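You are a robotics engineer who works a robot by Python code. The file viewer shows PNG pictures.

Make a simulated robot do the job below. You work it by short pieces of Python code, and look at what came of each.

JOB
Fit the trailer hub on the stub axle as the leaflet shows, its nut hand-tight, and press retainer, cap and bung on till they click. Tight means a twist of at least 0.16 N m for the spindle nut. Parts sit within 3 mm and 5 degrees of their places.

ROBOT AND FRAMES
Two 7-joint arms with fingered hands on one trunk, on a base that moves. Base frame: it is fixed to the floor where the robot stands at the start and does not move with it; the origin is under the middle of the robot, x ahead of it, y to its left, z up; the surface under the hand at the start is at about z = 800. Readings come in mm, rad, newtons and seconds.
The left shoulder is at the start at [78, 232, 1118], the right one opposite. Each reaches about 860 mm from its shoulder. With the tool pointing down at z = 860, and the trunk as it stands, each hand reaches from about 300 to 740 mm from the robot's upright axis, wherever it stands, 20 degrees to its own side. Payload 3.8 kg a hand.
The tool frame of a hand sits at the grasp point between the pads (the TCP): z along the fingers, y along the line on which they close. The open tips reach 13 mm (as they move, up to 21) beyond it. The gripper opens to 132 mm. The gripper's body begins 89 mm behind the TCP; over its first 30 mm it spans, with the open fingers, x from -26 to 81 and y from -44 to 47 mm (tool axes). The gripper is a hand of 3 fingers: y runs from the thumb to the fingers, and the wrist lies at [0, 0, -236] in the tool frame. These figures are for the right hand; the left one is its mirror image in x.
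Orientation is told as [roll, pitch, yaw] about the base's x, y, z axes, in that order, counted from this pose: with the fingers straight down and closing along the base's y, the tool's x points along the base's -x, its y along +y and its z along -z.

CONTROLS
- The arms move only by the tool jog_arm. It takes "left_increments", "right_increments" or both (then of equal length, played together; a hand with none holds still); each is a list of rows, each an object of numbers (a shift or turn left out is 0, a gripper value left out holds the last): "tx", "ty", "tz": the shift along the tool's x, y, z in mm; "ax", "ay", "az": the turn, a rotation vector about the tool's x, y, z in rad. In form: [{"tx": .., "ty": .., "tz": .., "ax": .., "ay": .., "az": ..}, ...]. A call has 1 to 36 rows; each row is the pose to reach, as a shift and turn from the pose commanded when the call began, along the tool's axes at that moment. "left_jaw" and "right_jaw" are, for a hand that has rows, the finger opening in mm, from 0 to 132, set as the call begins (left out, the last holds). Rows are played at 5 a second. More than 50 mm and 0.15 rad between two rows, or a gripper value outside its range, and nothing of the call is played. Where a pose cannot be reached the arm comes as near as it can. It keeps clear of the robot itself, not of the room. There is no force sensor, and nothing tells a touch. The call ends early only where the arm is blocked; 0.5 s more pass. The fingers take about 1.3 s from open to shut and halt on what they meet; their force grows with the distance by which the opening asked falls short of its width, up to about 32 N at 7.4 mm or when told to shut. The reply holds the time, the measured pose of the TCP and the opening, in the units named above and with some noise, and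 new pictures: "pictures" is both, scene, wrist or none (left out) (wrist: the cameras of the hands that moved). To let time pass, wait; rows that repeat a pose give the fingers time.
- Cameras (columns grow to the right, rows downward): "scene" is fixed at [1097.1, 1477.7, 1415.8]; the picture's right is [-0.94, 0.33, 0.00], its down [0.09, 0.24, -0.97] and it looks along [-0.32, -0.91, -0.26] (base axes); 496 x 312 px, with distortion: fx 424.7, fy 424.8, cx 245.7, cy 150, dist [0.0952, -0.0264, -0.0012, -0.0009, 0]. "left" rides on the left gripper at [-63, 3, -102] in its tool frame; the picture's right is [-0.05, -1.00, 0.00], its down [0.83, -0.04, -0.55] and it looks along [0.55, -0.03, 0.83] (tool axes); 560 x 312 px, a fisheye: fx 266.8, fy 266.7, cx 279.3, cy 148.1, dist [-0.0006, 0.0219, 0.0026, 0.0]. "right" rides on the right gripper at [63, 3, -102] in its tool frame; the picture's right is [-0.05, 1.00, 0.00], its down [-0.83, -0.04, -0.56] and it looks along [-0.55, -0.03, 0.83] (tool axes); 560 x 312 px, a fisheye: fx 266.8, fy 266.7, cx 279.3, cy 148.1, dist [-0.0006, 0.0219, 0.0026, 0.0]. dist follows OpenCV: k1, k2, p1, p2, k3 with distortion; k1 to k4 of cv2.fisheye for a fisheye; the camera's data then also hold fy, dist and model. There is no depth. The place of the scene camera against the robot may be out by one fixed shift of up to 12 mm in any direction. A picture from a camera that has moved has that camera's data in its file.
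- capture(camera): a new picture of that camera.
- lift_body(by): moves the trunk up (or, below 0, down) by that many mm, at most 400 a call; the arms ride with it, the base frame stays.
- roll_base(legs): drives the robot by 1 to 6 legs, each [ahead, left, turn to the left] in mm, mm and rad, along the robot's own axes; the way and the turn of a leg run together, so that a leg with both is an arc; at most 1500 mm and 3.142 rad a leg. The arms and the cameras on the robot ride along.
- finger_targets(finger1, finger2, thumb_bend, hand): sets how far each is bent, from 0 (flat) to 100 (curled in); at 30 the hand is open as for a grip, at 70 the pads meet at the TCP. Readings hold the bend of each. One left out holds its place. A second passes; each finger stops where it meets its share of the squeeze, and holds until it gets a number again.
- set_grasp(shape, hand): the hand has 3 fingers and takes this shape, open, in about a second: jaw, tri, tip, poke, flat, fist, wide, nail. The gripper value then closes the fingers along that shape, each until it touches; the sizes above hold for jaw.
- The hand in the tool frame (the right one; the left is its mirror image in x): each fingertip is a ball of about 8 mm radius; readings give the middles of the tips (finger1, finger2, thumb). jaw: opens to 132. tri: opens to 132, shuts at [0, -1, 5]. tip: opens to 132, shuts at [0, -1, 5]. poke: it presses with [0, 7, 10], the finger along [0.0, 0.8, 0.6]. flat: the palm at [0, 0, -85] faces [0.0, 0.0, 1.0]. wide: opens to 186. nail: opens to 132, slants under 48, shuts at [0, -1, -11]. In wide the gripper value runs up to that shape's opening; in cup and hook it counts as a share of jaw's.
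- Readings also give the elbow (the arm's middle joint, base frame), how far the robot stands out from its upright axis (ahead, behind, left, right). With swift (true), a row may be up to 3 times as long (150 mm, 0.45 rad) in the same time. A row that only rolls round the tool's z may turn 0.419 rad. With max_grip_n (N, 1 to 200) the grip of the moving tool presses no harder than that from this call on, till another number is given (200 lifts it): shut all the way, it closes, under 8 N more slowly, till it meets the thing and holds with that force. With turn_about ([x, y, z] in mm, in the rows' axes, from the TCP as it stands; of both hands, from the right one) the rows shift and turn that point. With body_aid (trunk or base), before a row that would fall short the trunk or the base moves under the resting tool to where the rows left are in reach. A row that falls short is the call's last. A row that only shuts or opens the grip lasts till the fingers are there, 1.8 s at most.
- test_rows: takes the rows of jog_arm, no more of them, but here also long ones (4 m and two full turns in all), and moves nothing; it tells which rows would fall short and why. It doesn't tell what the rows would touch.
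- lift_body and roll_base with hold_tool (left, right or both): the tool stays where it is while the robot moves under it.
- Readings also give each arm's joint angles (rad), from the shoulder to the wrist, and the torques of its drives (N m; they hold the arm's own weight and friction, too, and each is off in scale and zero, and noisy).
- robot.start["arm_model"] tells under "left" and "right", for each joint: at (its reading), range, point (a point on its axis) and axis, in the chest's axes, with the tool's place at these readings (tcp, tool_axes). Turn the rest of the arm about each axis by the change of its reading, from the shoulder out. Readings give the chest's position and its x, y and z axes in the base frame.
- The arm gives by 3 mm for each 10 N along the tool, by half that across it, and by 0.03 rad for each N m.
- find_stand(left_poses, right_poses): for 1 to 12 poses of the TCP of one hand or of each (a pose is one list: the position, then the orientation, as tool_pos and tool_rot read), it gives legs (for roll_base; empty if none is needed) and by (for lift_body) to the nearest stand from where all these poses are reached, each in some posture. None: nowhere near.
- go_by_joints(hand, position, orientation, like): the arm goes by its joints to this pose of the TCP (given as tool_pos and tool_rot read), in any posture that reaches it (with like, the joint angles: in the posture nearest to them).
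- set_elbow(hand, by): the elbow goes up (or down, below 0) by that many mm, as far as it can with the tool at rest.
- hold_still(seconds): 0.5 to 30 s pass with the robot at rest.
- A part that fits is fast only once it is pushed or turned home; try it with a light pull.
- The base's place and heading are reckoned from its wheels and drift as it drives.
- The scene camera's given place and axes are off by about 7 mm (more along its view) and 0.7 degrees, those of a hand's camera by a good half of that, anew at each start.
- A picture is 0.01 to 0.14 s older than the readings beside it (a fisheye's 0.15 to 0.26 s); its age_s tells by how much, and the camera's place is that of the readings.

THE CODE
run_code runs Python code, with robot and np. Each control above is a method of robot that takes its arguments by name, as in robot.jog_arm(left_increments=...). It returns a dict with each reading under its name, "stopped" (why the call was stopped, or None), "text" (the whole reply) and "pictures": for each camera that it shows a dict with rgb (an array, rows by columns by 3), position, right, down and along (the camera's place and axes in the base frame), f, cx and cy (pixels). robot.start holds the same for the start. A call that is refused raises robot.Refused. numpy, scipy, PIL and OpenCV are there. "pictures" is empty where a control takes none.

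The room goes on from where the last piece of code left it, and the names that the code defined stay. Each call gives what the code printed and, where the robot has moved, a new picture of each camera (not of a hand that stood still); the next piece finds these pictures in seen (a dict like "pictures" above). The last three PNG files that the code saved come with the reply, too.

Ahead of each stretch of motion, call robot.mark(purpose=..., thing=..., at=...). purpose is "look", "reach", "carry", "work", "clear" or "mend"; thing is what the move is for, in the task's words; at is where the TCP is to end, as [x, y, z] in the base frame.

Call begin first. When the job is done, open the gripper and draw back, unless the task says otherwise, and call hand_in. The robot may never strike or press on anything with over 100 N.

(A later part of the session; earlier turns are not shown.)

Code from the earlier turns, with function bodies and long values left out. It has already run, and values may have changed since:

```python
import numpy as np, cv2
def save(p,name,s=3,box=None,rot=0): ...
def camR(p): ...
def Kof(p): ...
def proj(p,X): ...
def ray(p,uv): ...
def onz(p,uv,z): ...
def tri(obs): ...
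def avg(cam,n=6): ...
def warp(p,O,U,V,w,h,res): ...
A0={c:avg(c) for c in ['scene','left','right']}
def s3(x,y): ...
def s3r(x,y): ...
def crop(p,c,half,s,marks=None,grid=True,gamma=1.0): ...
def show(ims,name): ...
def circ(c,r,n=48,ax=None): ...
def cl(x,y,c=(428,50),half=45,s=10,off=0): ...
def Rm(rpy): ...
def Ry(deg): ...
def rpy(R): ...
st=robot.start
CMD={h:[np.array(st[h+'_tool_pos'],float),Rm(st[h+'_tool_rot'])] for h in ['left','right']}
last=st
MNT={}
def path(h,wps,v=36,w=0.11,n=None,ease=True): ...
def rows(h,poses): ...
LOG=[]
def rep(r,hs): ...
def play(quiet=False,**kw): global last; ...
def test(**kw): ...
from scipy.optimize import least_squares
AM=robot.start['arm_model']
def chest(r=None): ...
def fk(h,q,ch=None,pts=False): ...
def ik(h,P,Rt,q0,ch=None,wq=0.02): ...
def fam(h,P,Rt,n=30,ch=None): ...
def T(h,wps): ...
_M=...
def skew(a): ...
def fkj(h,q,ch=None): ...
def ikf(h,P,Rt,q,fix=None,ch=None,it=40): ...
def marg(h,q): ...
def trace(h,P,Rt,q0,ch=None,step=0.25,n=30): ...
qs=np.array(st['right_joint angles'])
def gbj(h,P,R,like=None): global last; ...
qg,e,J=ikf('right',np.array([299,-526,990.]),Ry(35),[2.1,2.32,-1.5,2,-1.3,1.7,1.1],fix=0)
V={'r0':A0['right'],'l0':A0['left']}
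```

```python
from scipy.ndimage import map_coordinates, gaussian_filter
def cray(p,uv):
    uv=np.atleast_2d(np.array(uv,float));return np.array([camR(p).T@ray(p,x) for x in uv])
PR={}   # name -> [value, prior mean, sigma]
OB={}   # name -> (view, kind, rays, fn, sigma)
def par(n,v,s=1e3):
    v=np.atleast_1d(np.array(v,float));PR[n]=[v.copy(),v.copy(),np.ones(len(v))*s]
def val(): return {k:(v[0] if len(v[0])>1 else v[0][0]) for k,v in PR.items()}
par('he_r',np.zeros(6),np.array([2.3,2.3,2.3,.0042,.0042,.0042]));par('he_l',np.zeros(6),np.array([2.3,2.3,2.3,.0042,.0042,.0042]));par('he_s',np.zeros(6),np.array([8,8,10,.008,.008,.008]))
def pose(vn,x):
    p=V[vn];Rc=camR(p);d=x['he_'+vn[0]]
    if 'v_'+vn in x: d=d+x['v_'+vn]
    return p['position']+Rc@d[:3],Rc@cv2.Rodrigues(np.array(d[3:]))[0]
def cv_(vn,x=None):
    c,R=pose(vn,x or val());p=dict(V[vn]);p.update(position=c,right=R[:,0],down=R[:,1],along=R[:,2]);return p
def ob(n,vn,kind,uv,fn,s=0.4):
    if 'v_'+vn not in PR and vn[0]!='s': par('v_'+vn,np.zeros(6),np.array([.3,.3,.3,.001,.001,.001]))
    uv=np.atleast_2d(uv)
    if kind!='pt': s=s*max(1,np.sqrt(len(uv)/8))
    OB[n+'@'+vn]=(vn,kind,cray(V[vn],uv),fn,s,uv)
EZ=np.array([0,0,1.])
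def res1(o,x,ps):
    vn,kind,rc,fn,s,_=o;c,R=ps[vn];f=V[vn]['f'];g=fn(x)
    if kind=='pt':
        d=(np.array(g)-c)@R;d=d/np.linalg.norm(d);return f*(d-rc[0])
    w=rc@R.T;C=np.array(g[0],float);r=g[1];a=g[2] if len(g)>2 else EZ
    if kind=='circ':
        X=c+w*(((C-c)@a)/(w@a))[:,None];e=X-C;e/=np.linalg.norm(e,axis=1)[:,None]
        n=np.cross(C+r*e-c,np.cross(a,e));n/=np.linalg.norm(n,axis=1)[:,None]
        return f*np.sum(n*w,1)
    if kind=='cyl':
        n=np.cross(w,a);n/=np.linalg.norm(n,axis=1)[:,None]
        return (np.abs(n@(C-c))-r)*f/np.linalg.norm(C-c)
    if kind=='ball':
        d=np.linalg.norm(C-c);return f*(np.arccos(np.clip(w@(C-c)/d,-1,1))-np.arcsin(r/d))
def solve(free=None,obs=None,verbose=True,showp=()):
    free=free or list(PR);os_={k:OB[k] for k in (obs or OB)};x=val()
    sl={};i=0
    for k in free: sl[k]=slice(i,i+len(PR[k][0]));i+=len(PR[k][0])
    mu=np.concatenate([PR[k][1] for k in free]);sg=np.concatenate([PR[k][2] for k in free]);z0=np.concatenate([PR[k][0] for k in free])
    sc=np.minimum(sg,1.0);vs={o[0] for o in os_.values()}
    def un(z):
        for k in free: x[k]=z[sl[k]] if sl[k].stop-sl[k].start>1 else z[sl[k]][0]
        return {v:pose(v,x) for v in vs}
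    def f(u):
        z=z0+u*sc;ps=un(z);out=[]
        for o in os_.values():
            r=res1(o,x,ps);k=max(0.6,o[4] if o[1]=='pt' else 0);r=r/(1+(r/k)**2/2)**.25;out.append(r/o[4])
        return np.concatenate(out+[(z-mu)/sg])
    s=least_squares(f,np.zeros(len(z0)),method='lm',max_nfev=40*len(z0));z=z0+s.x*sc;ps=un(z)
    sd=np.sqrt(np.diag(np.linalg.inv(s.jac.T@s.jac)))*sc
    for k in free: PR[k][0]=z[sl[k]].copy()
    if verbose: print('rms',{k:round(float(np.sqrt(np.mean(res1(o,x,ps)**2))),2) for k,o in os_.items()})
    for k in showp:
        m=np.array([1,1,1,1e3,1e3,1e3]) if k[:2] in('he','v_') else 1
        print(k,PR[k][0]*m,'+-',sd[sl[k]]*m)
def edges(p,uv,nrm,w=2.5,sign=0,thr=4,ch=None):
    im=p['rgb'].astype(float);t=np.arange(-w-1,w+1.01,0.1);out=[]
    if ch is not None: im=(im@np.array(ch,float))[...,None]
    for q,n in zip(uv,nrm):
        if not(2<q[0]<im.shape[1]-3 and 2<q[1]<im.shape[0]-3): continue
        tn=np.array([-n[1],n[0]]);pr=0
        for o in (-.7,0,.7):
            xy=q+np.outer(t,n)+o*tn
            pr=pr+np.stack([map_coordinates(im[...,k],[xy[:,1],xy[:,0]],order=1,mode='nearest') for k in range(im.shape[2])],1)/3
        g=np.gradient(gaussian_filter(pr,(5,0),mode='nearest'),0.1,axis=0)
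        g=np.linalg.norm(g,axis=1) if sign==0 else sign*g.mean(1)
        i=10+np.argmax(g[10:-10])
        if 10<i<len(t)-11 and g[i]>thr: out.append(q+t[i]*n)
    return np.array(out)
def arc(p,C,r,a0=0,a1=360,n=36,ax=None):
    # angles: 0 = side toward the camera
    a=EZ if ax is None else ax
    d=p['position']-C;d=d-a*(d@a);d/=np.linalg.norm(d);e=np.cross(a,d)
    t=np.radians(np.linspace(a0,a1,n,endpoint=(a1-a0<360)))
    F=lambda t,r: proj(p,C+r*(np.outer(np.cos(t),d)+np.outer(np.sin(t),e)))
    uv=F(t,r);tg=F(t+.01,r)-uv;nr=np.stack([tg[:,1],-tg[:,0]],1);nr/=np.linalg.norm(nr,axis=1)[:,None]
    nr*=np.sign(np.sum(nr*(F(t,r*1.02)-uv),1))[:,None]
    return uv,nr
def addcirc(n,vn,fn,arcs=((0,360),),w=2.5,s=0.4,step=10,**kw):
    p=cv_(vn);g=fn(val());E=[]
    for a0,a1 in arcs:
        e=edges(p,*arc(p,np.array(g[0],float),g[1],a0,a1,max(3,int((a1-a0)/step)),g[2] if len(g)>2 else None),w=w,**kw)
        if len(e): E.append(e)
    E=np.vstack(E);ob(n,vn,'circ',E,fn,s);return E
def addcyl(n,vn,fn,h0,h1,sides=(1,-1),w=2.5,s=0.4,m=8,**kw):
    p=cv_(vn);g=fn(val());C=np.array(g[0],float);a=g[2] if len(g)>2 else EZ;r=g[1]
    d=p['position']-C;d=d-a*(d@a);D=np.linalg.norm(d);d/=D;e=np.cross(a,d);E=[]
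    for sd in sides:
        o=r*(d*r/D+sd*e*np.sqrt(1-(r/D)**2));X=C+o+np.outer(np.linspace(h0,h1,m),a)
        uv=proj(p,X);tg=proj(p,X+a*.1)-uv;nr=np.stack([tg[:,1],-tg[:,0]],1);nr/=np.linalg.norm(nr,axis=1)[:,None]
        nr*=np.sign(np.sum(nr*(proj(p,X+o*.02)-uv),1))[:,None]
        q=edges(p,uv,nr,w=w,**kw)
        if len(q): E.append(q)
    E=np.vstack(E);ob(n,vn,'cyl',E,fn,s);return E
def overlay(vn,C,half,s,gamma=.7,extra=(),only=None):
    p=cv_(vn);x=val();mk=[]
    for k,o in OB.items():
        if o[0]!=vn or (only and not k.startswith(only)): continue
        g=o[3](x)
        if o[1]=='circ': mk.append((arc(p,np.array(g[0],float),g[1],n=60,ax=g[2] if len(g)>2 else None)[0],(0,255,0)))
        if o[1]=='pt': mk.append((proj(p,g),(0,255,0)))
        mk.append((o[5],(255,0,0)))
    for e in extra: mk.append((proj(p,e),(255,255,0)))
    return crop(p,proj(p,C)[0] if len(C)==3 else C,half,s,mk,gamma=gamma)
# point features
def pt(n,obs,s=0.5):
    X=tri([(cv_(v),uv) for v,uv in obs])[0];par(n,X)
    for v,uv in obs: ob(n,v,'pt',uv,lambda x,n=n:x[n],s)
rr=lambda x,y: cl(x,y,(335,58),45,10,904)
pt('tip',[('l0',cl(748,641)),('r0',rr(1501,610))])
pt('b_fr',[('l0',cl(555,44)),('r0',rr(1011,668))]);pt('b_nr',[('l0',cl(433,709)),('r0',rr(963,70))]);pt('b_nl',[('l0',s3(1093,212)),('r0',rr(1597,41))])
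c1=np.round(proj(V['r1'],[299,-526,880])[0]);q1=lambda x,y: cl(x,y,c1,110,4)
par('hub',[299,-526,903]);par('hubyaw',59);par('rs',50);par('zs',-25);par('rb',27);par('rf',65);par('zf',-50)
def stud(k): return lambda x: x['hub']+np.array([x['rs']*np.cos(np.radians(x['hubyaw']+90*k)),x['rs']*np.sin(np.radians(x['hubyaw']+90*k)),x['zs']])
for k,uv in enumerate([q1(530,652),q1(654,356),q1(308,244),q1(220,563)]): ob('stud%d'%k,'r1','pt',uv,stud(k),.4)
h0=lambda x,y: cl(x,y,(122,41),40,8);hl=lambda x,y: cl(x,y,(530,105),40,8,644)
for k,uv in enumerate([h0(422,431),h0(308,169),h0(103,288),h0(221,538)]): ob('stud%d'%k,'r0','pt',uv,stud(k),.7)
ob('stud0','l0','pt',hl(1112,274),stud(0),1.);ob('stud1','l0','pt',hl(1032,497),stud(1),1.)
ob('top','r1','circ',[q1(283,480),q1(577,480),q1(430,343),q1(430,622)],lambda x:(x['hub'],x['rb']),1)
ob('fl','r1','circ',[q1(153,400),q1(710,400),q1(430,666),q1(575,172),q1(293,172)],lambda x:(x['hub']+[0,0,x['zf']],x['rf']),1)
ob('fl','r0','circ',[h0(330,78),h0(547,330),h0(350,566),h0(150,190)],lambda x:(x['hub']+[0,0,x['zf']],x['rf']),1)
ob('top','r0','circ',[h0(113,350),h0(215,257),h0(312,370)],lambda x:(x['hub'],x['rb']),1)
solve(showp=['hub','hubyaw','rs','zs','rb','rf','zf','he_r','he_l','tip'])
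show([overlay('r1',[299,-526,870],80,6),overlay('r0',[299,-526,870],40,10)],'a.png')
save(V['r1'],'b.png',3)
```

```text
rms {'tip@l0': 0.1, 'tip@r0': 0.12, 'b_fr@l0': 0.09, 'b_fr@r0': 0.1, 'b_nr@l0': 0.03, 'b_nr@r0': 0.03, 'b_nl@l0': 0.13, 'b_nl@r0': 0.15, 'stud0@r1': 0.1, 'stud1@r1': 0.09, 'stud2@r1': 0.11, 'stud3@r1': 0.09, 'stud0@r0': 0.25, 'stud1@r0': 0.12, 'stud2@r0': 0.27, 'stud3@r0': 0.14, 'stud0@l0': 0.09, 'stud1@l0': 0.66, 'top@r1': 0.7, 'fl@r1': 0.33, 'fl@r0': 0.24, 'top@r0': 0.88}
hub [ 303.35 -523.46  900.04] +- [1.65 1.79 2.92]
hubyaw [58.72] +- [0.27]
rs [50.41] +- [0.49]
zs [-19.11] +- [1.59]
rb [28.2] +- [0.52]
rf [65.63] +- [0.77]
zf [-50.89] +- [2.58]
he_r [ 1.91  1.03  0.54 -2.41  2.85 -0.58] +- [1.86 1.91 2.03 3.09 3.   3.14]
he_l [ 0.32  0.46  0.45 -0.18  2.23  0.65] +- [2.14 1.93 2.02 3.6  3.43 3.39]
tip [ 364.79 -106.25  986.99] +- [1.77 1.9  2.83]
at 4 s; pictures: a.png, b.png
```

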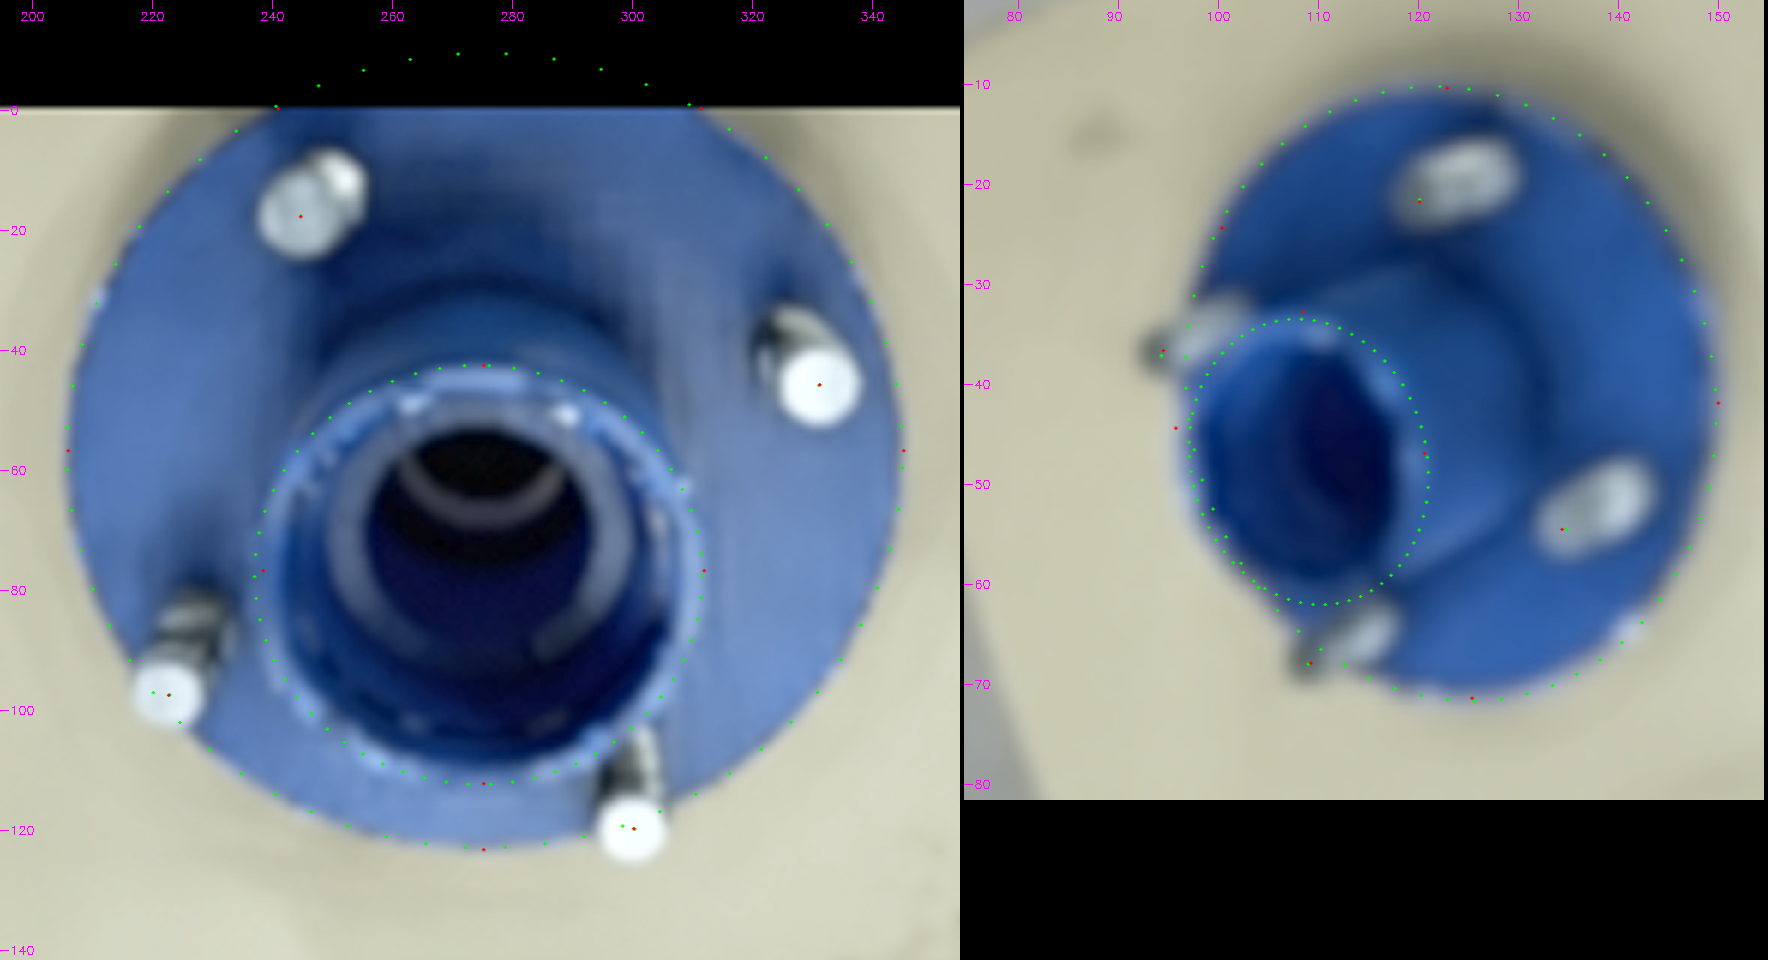

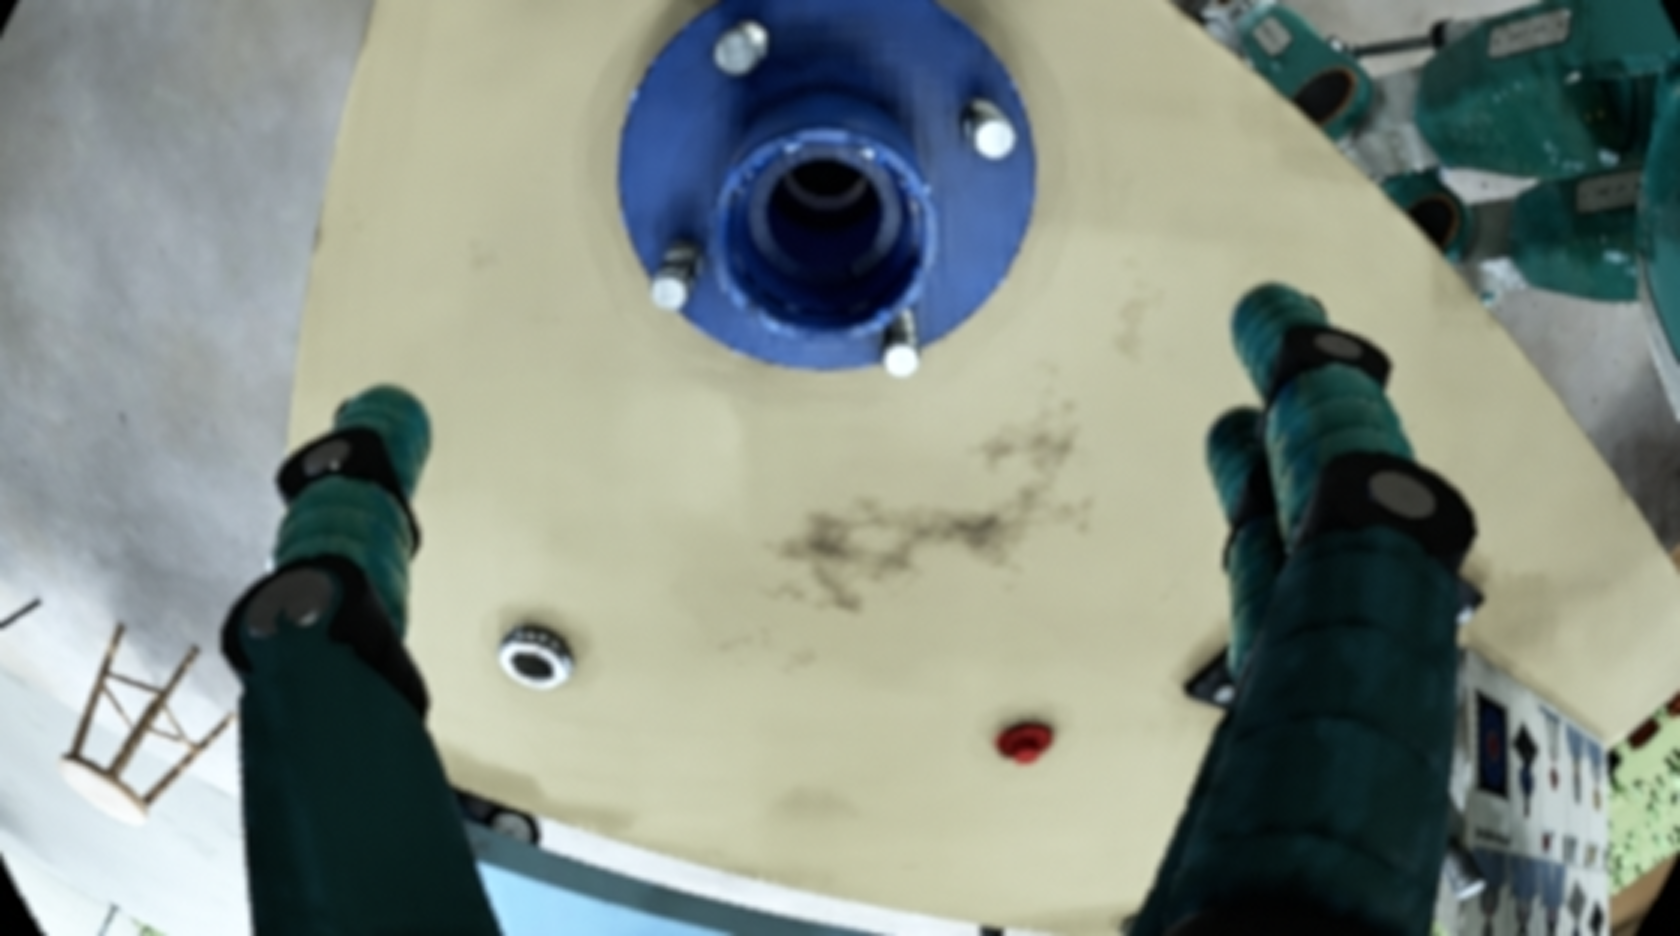

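```python
par('zt',800,3)
def patch(vn,c,z,h=24,res=.5):
    g=warp(cv_(vn),[c[0]+h,c[1]+h,z],[0,-1,0],[-1,0,0],2*h,2*h,res).astype(np.float32).mean(2)
    g=gaussian_filter(g,3);return g-gaussian_filter(g,24)
def match(n,c,vs,h=20,sr=8):
    z=val()['zt'];T0=patch(vs[0],c,z,h)
    if n not in PR: par(n,c)
    fn=lambda x,n=n: np.r_[x[n],x['zt']]
    if n+'@'+vs[0] not in OB: ob(n,vs[0],'pt',proj(cv_(vs[0]),[c[0],c[1],z]),fn,.3)
    for v in vs[1:]:
        I=patch(v,c,z,h+sr);m=cv2.matchTemplate(I,T0,cv2.TM_CCOEFF_NORMED);i,j=np.unravel_index(m.argmax(),m.shape)
        if m.max()<.7 or min(i,j)==0 or max(i,j)==m.shape[0]-1: print(n,v,'bad',m.max());continue
        di=.5*(m[i-1,j]-m[i+1,j])/(m[i-1,j]-2*m[i,j]+m[i+1,j]);dj=.5*(m[i,j-1]-m[i,j+1])/(m[i,j-1]-2*m[i,j]+m[i,j+1])
        X=np.array([c[0]+sr-(i+di)*.5,c[1]+sr-(j+dj)*.5,z]);print(n,v,(X[:2]-c),round(float(m.max()),2))
        ob(n,v,'pt',proj(cv_(v),X),fn,.3)
match('t1',np.array([415.,-372]),['r1','r0','l0']);match('t2',np.array([460.,-428]),['r1','r0','l0']);match('t3',np.array([360.,-382]),['r1','r0','l0']);match('t4',np.array([690.,-315]),['r1','r0'],h=35)
pt('brg0',[('r1',s3(533,666)),('r0',s3r(1189,463))],.7)
E=addcirc('fl','r1',lambda x:(x['hub']+[0,0,x['zf']],x['rf']),[(45,110),(135,185),(225,320)],s=.3)
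solve(showp=['hub','zt','zs','zf','he_r','he_l','tip','brg0'])
def tool_of(vn):
    p=V[vn];h={'r':'right','l':'left'}[vn[0]];Rt=camR(p)@MNT[h][1].T
    return p['position']-Rt@MNT[h][0],Rt
def balls(vn,tips,r=8):
    P,Rt=tool_of(vn);p=cv_(vn);out=[]
    for t in tips:
        C=P+Rt@np.array(t);a=C-p['position'];a/=np.linalg.norm(a);u=np.cross(a,[1,.3,0]);u/=np.linalg.norm(u)
        out.append(circ(C,r,24,np.stack([u,np.cross(a,u),a],1)))
    return out
B=balls('r1',last['right_fingertips']);Bl=balls('l0',last['left_fingertips'])
show([overlay('r1',B[2].mean(0),35,10,.5,B,'zz'),overlay('r1',(B[0].mean(0)+B[1].mean(0))/2,45,8,.5,B,'zz')],'a.png')
show([overlay('l0',Bl[2].mean(0),35,10,.5,Bl,'zz'),overlay('l0',(Bl[0].mean(0)+Bl[1].mean(0))/2,45,8,.5,Bl,'zz')],'b.png')
```

```text
t1 r0 [-1.   -3.79] 0.98
t1 l0 bad 0.9676842
t2 r0 [-1.44 -4.18] 0.98
t2 l0 bad 0.97782016
t3 r0 [-1.35 -4.29] 0.99
t3 l0 bad 0.98387563
t4 r0 bad 0.59071416
rms {'tip@l0': 0.11, 'tip@r0': 0.12, 'b_fr@l0': 0.09, 'b_fr@r0': 0.1, 'b_nr@l0': 0.03, 'b_nr@r0': 0.03, 'b_nl@l0': 0.13, 'b_nl@r0': 0.15, 'stud0@r1': 0.03, 'stud1@r1': 0.15, 'stud2@r1': 0.1, 'stud3@r1': 0.03, 'stud0@r0': 0.27, 'stud1@r0': 0.16, 'stud2@r0': 0.29, 'stud3@r0': 0.2, 'stud0@l0': 0.19, 'stud1@l0': 0.58, 'top@r1': 0.76, 'fl@r1': 0.14, 'fl@r0': 0.37, 'top@r0': 0.81, 't1@r1': 0.05, 't1@r0': 0.06, 't2@r1': 0.03, 't2@r0': 0.06, 't3@r1': 0.06, 't3@r0': 0.08, 't4@r1': 0.01, 'brg0@r1': 0.24, 'brg0@r0': 0.54}
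hub [ 303.31 -523.23  898.06] +- [1.59 1.73 2.47]
zt [802.59] +- [1.93]
zs [-19.22] +- [1.6]
zf [-50.79] +- [1.82]
he_r [ 1.84  0.28  1.31 -2.42  4.34  0.33] +- [1.83 1.74 1.89 2.96 2.63 2.93]
he_l [-0.03  0.24  0.86 -0.02  1.19 -0.11] +- [2.11 1.92 1.97 3.58 3.3  3.32]
tip [ 364.71 -105.67  986.03] +- [1.69 1.78 2.67]
brg0 [ 617.46 -522.57  815.73] +- [3.71 1.92 3.5 ]
at 4 s; pictures: a.png, b.png
```

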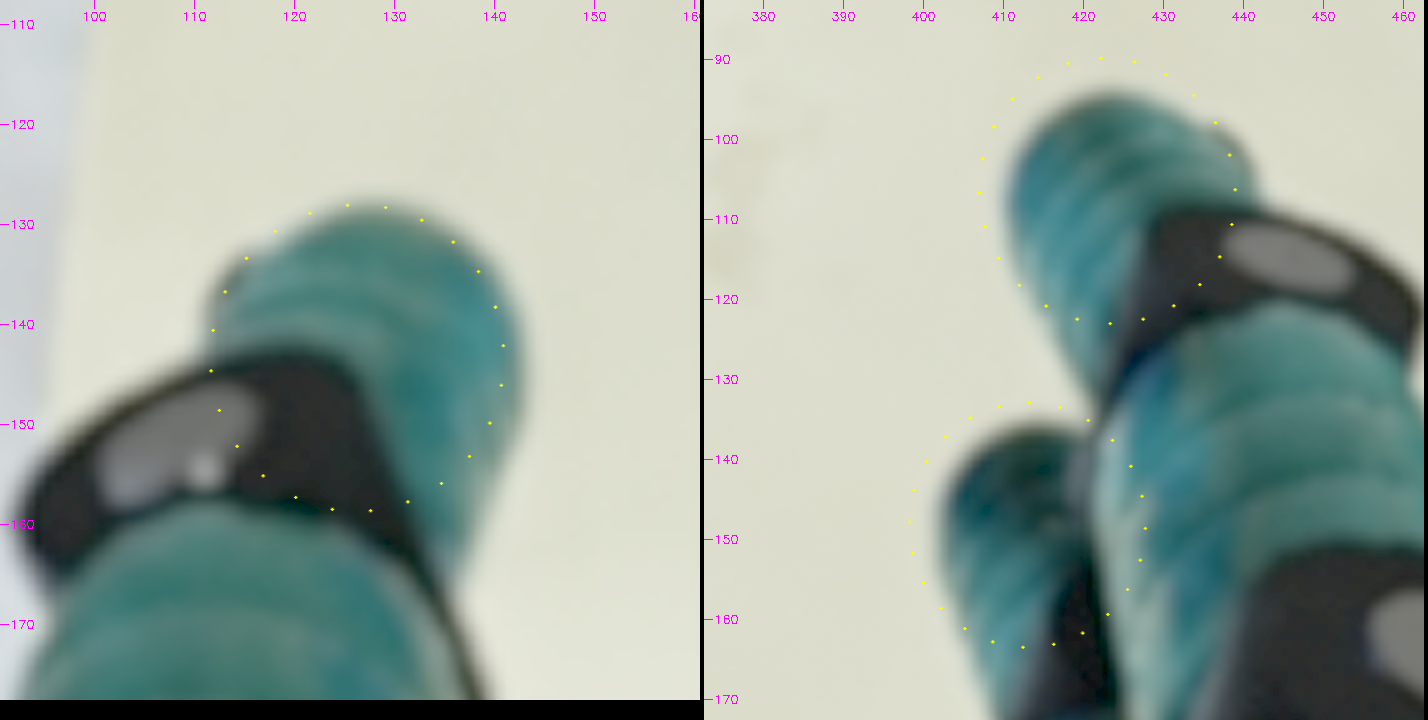

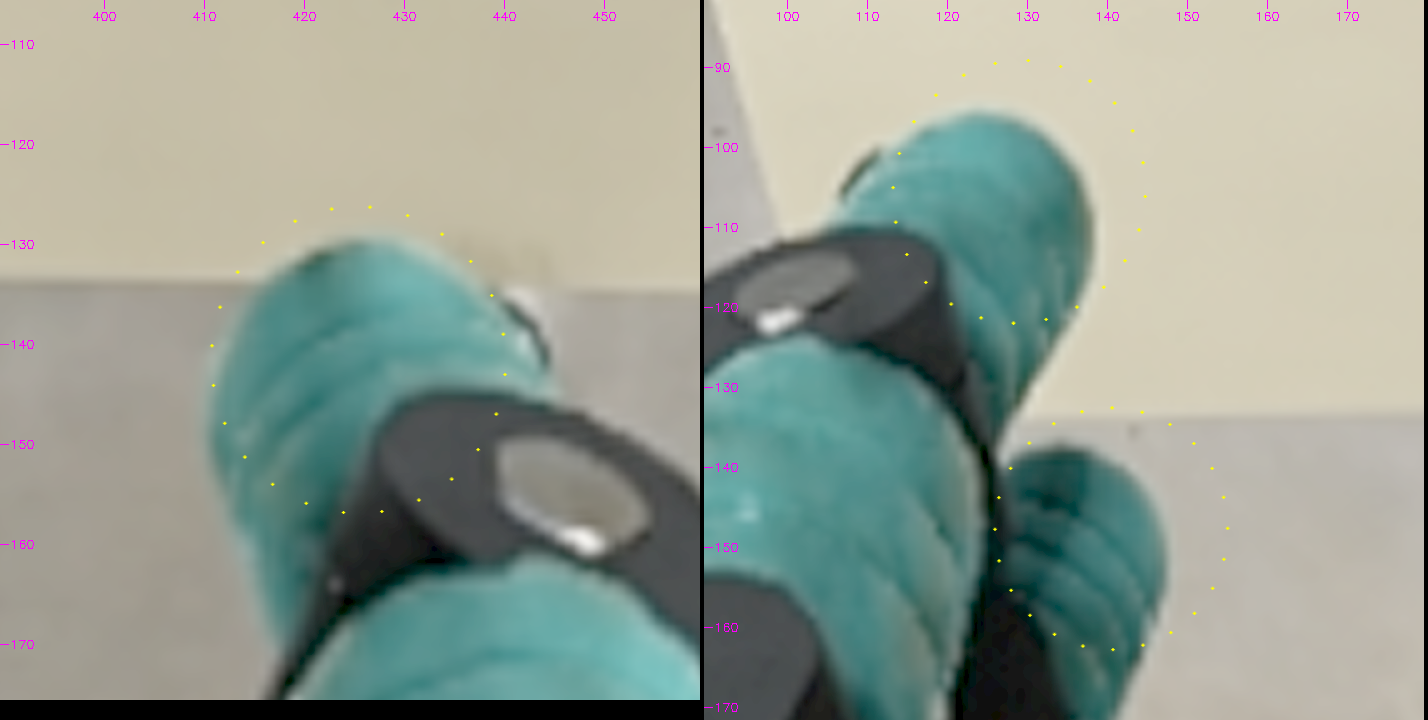

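```python
gy=58.7+45
T('right',[([303,-523.3,930],Ry(gy)),([303,-523.3,884],Ry(gy)),([305,-515,980],Ry(gy)),([335,-330,1090],Ry(98)),([364.7,-106,1090],Ry(93)),([364.7,-106,930],Ry(93)),([364.7,-106,1030],Ry(93)),([617,-400,950],Ry(93))])
robot.mark(purpose='reach',thing='trailer hub',at=[303,-523.3,884])
play(right=path('right',[([303,-523.3,935],Ry(gy))],w=.14),right_jaw=84)
V['r2']=avg('right',4)
show([overlay('r2',val()['hub']-[0,0,20],110,5,extra=[circ(val()['hub'],28.2)]+[stud(k)(val()) for k in range(4)])],'a.png')
```

```text
every row is in reach
right pos [ 302.6 -522.2  934.2] err [-0.4  1.1 -0.8] rpy° [ -0.06   0.11 103.71] w 82.3 bend [45.0, 45.0, 45.0]
   q [2.0, 2.318, -1.655, 2.065, -1.337, 1.482, -0.089] tq [2.75, 0.74, 6.25, -1.07, -0.1, -0.03, -0.01] elb [5.3, -540.3, 1193.8]
   t 7.2 stopped None chest [34.4, 0.3, 1101.9]
at 7 s; pictures: scene, right, a.png
```

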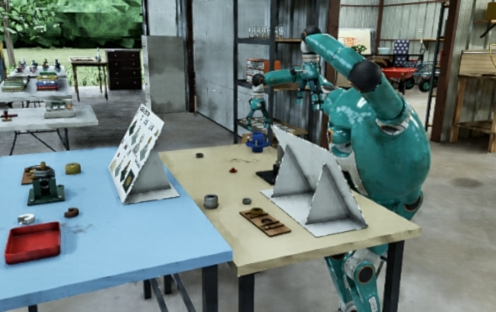

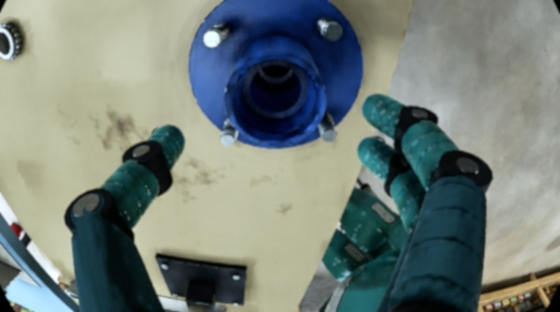

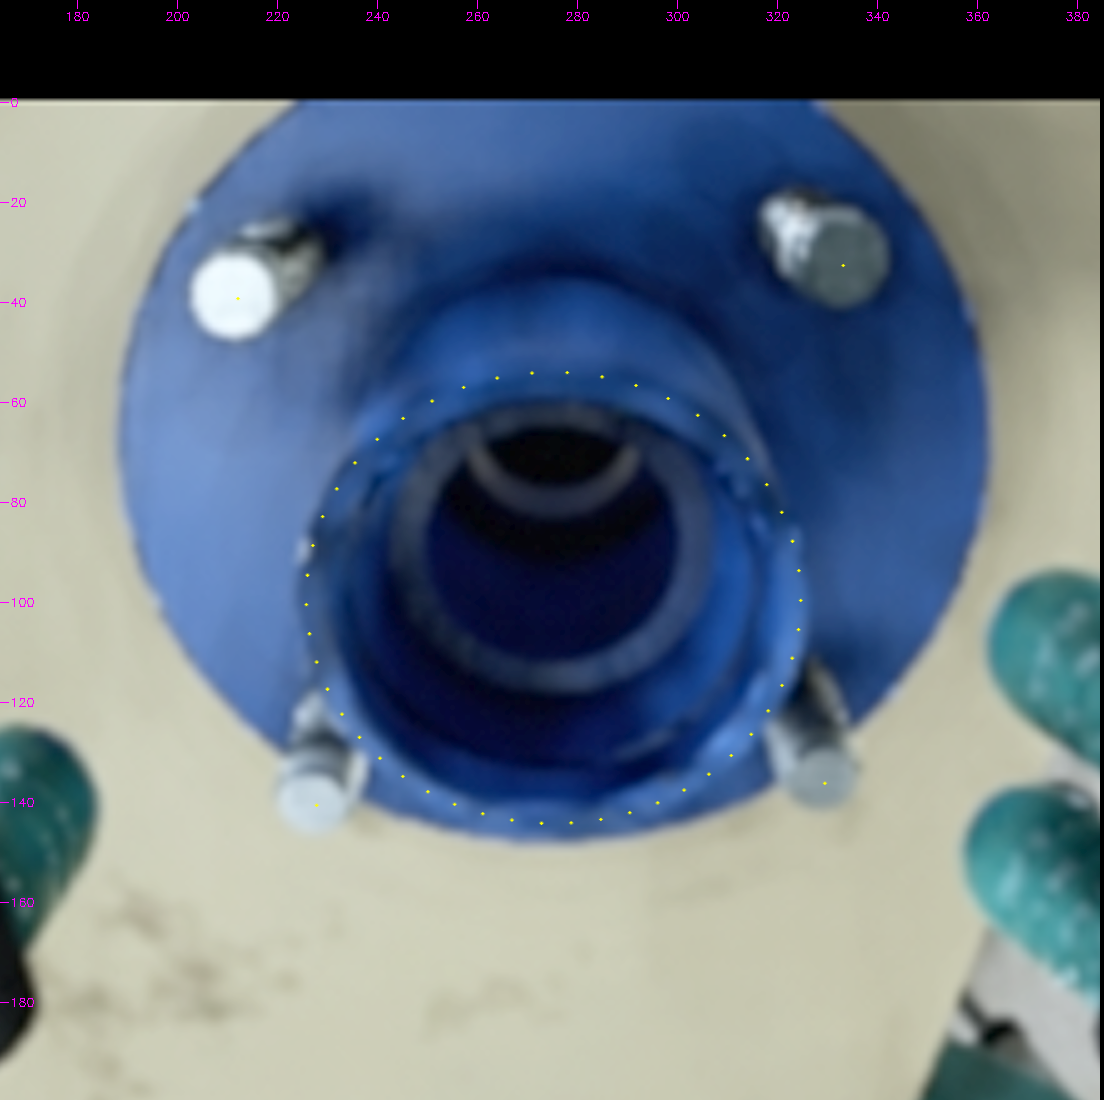

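```python
c2=np.round(proj(cv_('r2'),val()['hub']-[0,0,20])[0]);q2=lambda x,y: cl(x,y,c2,110,5)
x=val()
for uv in [q2(234,296),q2(840,256),q2(822,777),q2(314,803)]:
    k=int(np.argmin([np.linalg.norm(proj(cv_('r2'),stud(k)(x))[0]-uv) for k in range(4)]));ob('stud%d'%k,'r2','pt',uv,stud(k),.4)
flg=lambda x:(x['hub']+[0,0,x['zf']],x['rf']);top=lambda x:(x['hub'],x['rb'])
addcirc('fl','r2',flg,[(45,125),(155,205),(235,315)],s=.3,w=3)
del OB['top@r1'],OB['top@r0']
ob('top','r2','circ',[q2(297,590),q2(808,590),q2(552,828),q2(552,372)],top,1)
ob('top','r1','circ',[q1(283,480),q1(577,480),q1(430,343),q1(430,622)],top,1)
match('t1',np.array([415.,-372]),['r1','r2']);match('t2',np.array([460.,-428]),['r1','r2']);match('t3',np.array([360.,-382]),['r1','r2'])
solve(verbose=False)
match('t1',np.array([415.,-372]),['r1','l0'],sr=14);match('t2',np.array([460.,-428]),['r1','l0'],sr=14);match('t3',np.array([360.,-382]),['r1','l0'],sr=14)
solve(showp=['hub','hubyaw','zt','zs','zf','rb','rf','he_r','he_l','tip','brg0'])
x=val()
show([overlay('r2',x['hub']-[0,0,20],100,5),overlay('r2',[364,-106,810],60,8,extra=[x['b_fr'],x['b_nr'],x['b_nl']])],'a.png')
```

```text
t1 r2 bad 0.6157986
t2 r2 [ 2.66 -0.87] 0.9
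t3 r2 [ 1.16 -0.63] 0.99
t1 l0 [ 0.65 -2.58] 0.97
t2 l0 [ 1.06 -3.78] 0.96
t3 l0 [ 0.03 -2.75] 0.98
rms {'tip@l0': 0.08, 'tip@r0': 0.09, 'b_fr@l0': 0.03, 'b_fr@r0': 0.03, 'b_nr@l0': 0.07, 'b_nr@r0': 0.07, 'b_nl@l0': 0.14, 'b_nl@r0': 0.17, 'stud0@r1': 0.3, 'stud1@r1': 0.05, 'stud2@r1': 0.06, 'stud3@r1': 0.21, 'stud0@r0': 0.21, 'stud1@r0': 0.53, 'stud2@r0': 0.56, 'stud3@r0': 0.44, 'stud0@l0': 0.14, 'stud1@l0': 0.67, 'fl@r1': 0.21, 'fl@r0': 0.9, 't1@r1': 0.1, 't1@r0': 0.06, 't2@r1': 0.52, 't2@r0': 0.21, 't3@r1': 0.16, 't3@r0': 0.12, 't4@r1': 0.01, 'brg0@r1': 0.23, 'brg0@r0': 0.51, 'stud3@r2': 0.32, 'stud2@r2': 0.35, 'stud1@r2': 0.02, 'stud0@r2': 0.21, 'fl@r2': 0.2, 'top@r2': 0.72, 'top@r1': 0.91, 't2@r2': 0.49, 't3@r2': 0.29, 't1@l0': 0.09, 't2@l0': 0.1, 't3@l0': 0.12}
hub [ 304.62 -523.1   899.94] +- [0.46 0.46 2.08]
hubyaw [58.78] +- [0.2]
zt [803.78] +- [1.79]
zs [-20.78] +- [1.06]
zf [-51.2] +- [1.19]
rb [28.35] +- [0.38]
rf [65.57] +- [0.39]
he_r [-0.08 -0.25  1.18 -9.47  8.54  4.3 ] +- [0.61 1.17 1.48 2.47 2.01 2.31]
he_l [ 1.06 -1.3   0.46  1.54  0.66  0.08] +- [1.85 1.69 1.87 3.26 2.79 2.98]
tip [ 366.9  -105.75  986.37] +- [0.97 0.98 2.05]
brg0 [ 620.24 -522.48  816.45] +- [3.5  1.46 3.37]
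at 7 s; pictures: a.png
```

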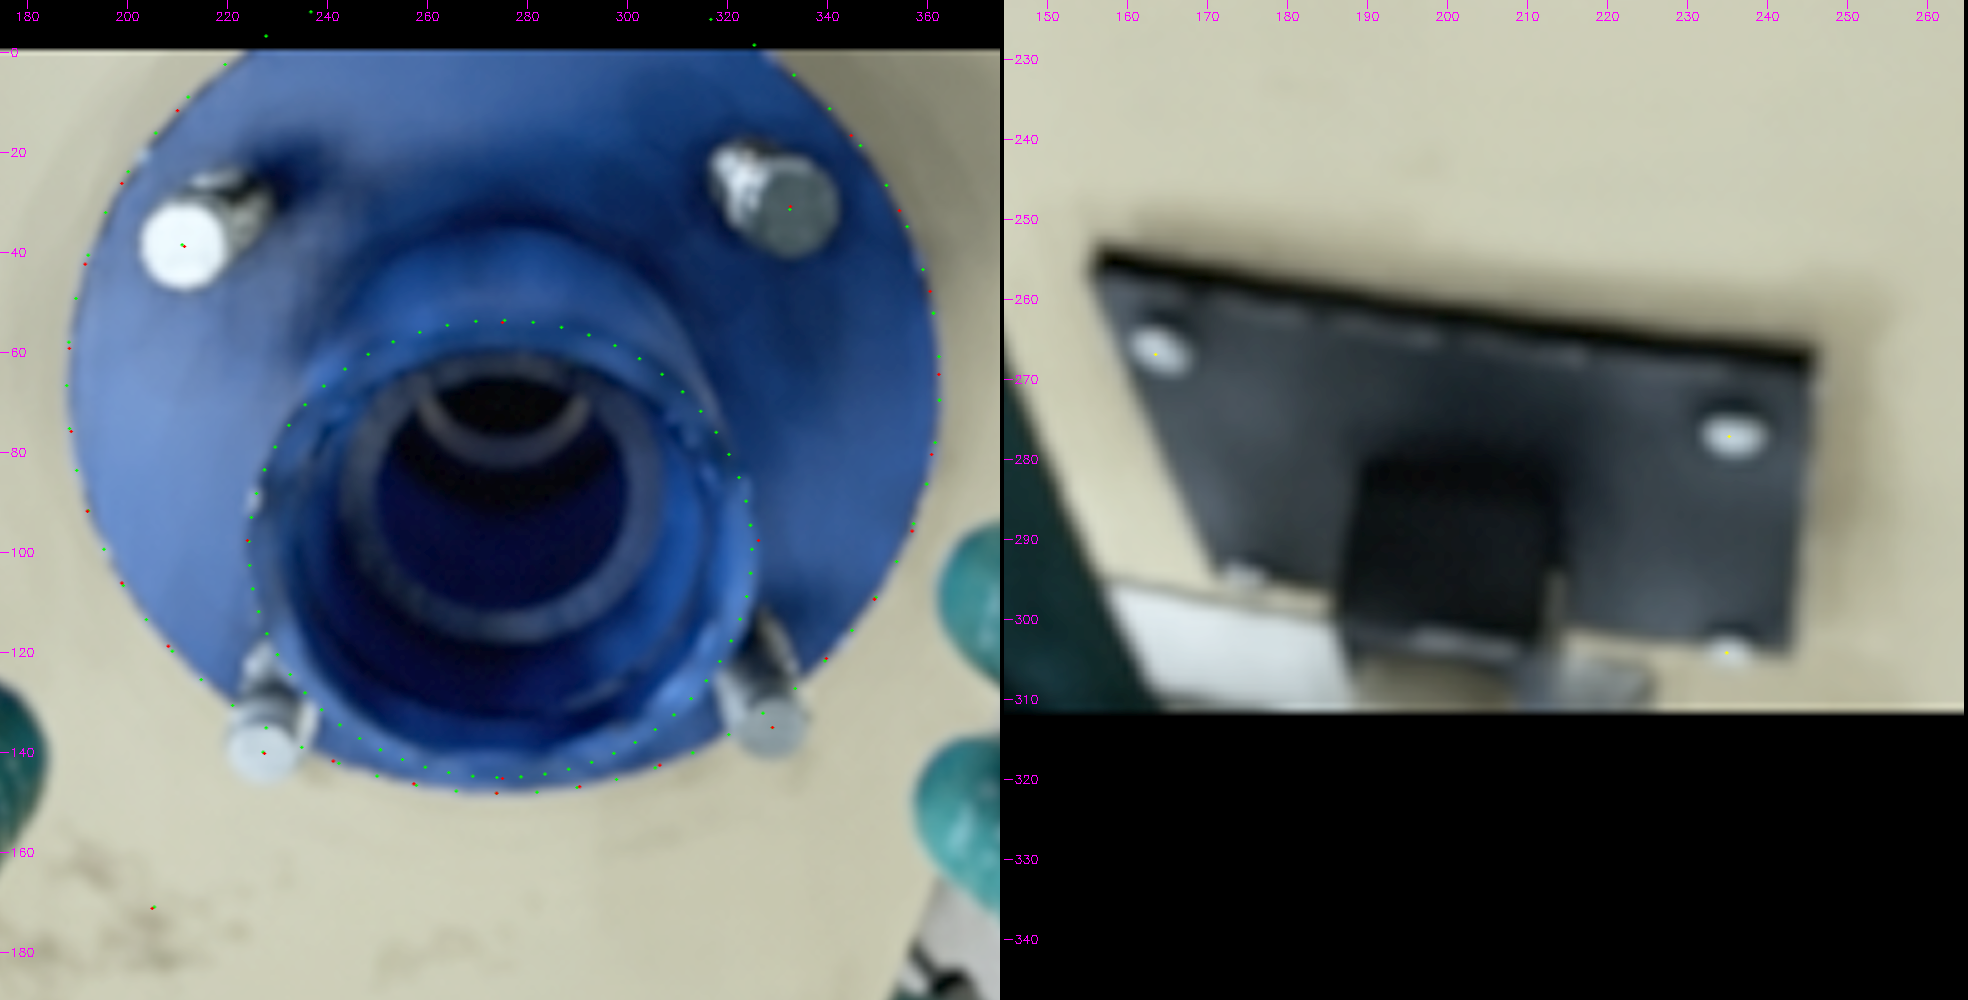

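```python
c3=np.round(proj(cv_('r2'),[364,-106,810])[0]);q3=lambda x,y: cl(x,y,c3,60,8,1004)
for n,uv in dict(b_fr=q3(1161,353),b_nr=q3(1735,436),b_nl=q3(1729,652)).items(): ob(n,'r2','pt',uv,lambda x,n=n:x[n],.4)
pt('b_fl',[('r0',rr(1598,630)),('r2',q3(1243,577))],.6)
solve(verbose=False,showp=['hub','he_r','tip','zt','b_fr','b_nr','b_nl','b_fl'])
x=val();H=x['hub'].copy()
play(right=path('right',[([H[0],H[1],884],None)],v=16),quiet=True)
tq0=np.array(last['right_joint torques']);rep(last,['right'])
def hold(h,n=1): return [tuple(CMD[h])]*n
play(right=hold('right'),right_jaw=0)
print(last['right_fingertips'])
V['r3']=avg('right',4)
show([overlay('r3',H-[0,0,20],140,4,extra=[circ(H,28.3)]+[stud(k)(x) for k in range(4)])],'a.png')
```

```text
hub [ 304.63 -523.12  899.83] +- [0.46 0.46 2.06]
he_r [ 0.03 -0.35  1.22 -9.71  7.84  4.85] +- [0.6  1.14 1.46 2.34 1.87 2.22]
tip [ 366.86 -105.85  986.45] +- [0.96 0.96 1.93]
zt [803.83] +- [1.79]
b_fr [ 433.14 -164.32  820.46] +- [1.01 1.08 2.03]
b_nr [ 308.3  -170.64  820.2 ] +- [1.02 1.05 2.03]
b_nl [301.86 -45.96 820.27] +- [1.25 1.21 2.28]
b_fl [429.23 -38.43 817.74] +- [1.62 1.97 2.75]
right pos [ 302.3 -523.5  882.2] err [-2.33 -0.38 -1.8 ] rpy° [ -0.17   0.17 103.71] w 82.3 bend [45.0, 45.0, 45.0]
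   q [1.962, 2.29, -1.789, 2.084, -1.403, 1.314, -0.077] tq [2.33, 1.59, 6.14, -0.7, -0.06, 0.11, -0.02] elb [11.7, -542.2, 1190.9]
   t 8.4 stopped None chest [34.2, -1.5, 1099.0]
right pos [ 303.6 -522.9  883.1] err [-1.03  0.22 -0.9 ] rpy° [ -0.06   0.17 103.76] w 49.5 bend [54.0, 55.0, 55.0]
   q [1.96, 2.288, -1.791, 2.084, -1.405, 1.312, -0.079] tq [2.62, 0.92, 6.77, -1.58, -0.19, -0.02, 0.07] elb [11.7, -542.2, 1190.9]
   t 10.8 stopped None chest [34.3, -1.6, 1099.0]
[[11.8, 33.9, 5.9], [-12.5, 33.1, 4.0], [0.0, -32.6, 4.4]]
at 11 s; pictures: scene, right, a.png
```

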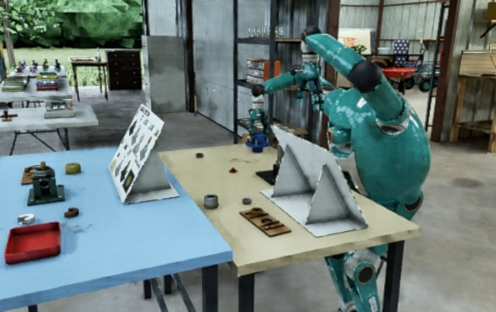

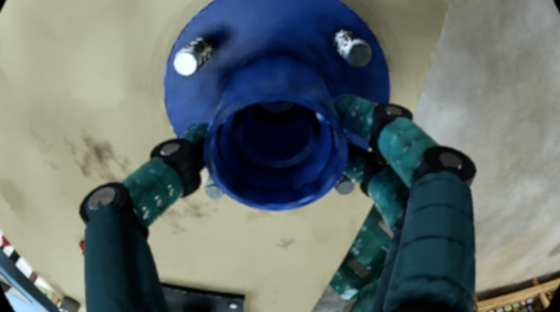

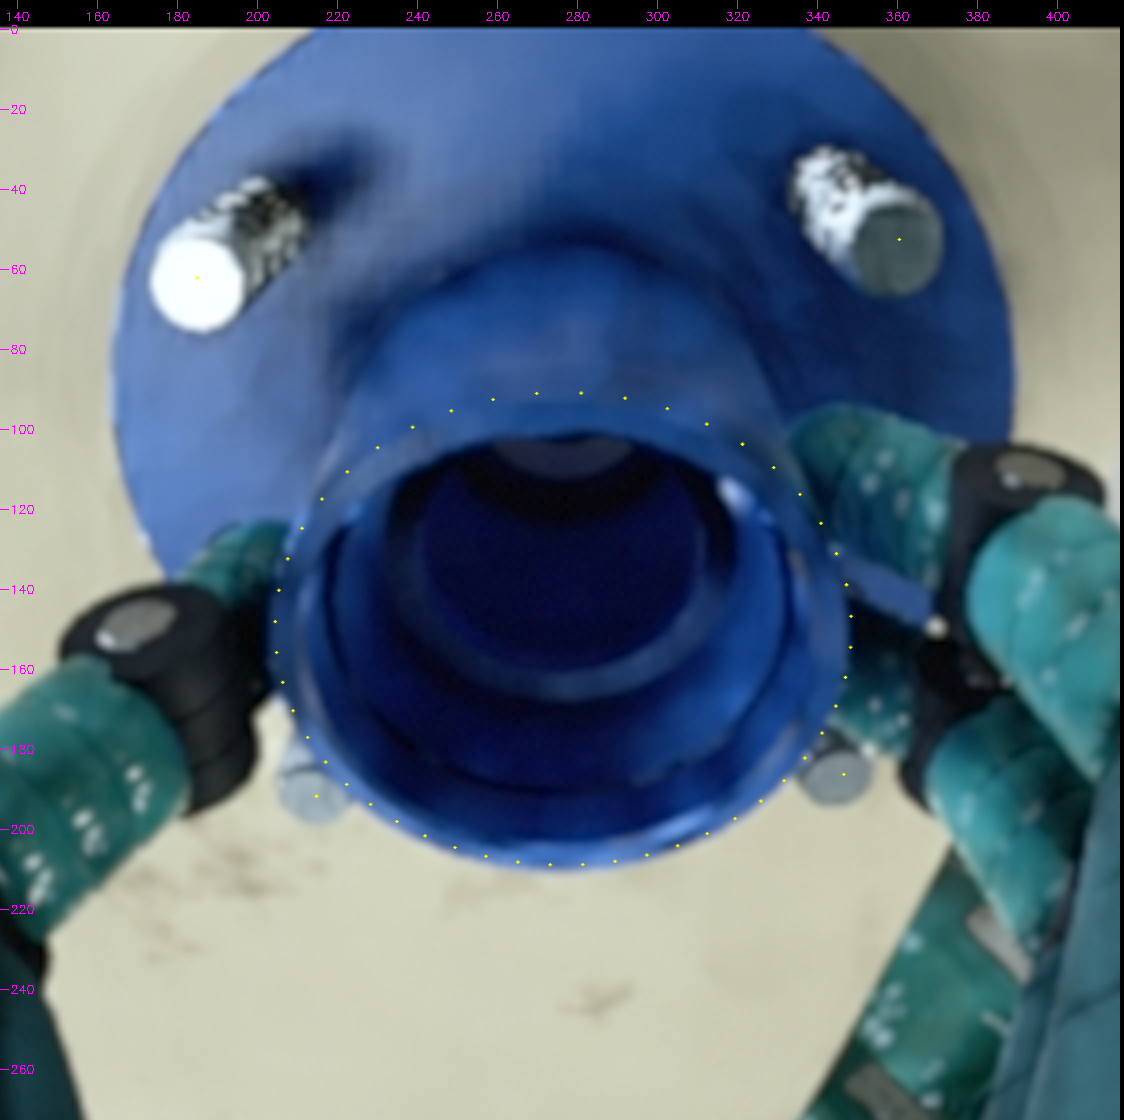

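```python
robot.mark(purpose='carry',thing='trailer hub',at=[366.9,-105.9,935])
play(right=path('right',[([H[0],H[1]+2,925],None)],v=14))
print(last['right_fingertips'])
V['r4']=avg('right',4)
show([crop(V['r3'],(277,120),125,4,gamma=.7),crop(V['r4'],(277,120),125,4,gamma=.7)],'a.png')
```

```text
right pos [ 305.2 -521.4  925.7] err [ 0.57 -0.28  0.7 ] rpy° [ -0.23  -0.06 103.53] w 49.2 bend [54.0, 55.0, 55.0]
   q [2.016, 2.313, -1.696, 2.077, -1.356, 1.456, -0.075] tq [5.36, 1.53, 11.45, -2.14, -0.01, -0.02, -0.03] elb [5.7, -538.5, 1187.4]
   t 12.1 stopped None chest [33.2, -1.4, 1100.0]
[[11.8, 33.9, 5.9], [-12.5, 33.1, 4.0], [0.0, -32.6, 4.4]]
at 12 s; pictures: scene, right
```

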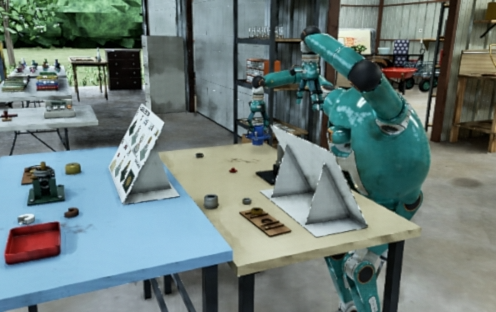

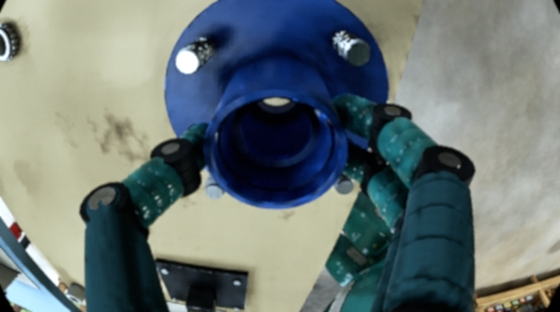

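```python
pp=path('right',[([312,-490,1010],Ry(102)),([340,-300,1085],Ry(97)),([366.9,-105.9,1085],Ry(93))],v=32)
test(right=pp)
play(right=pp)
V['r5']=avg('right',4);V['l2']=avg('left',6)
print(V['l2']['position'],V['l1']['position'])
show([crop(V['r4'],(277,120),125,3,gamma=.7),crop(V['r5'],(277,120),125,3,gamma=.7)],'a2.png')
show([crop(V['l2'],(470,80),90,6,gamma=.6)],'b2.png')
```

```text
every row is in reach
right fingertips at the last pose, as now bent (base frame): [[334.0, -120.0, 1080.0], [333.0, -96.0, 1080.0], [400.0, -104.0, 1081.0]]
right pos [ 367.4 -105.9 1084.3] err [ 0.5  0.  -0.7] rpy° [ 0.23 -0.29 93.28] w 49.3 bend [54.0, 55.0, 55.0]
   q [2.363, 1.152, -1.241, 2.04, -0.984, 1.7, 1.421] tq [17.76, 4.53, 10.1, -5.26, 0.04, 0.04, -0.02] elb [316.0, -396.4, 1265.3]
   t 16.4 stopped None chest [35.5, -0.8, 1100.7]
[ 420.3  109.2 1254.7] [ 420.1  108.9 1255. ]
at 16 s; pictures: scene, right, a2.png, b2.png
```

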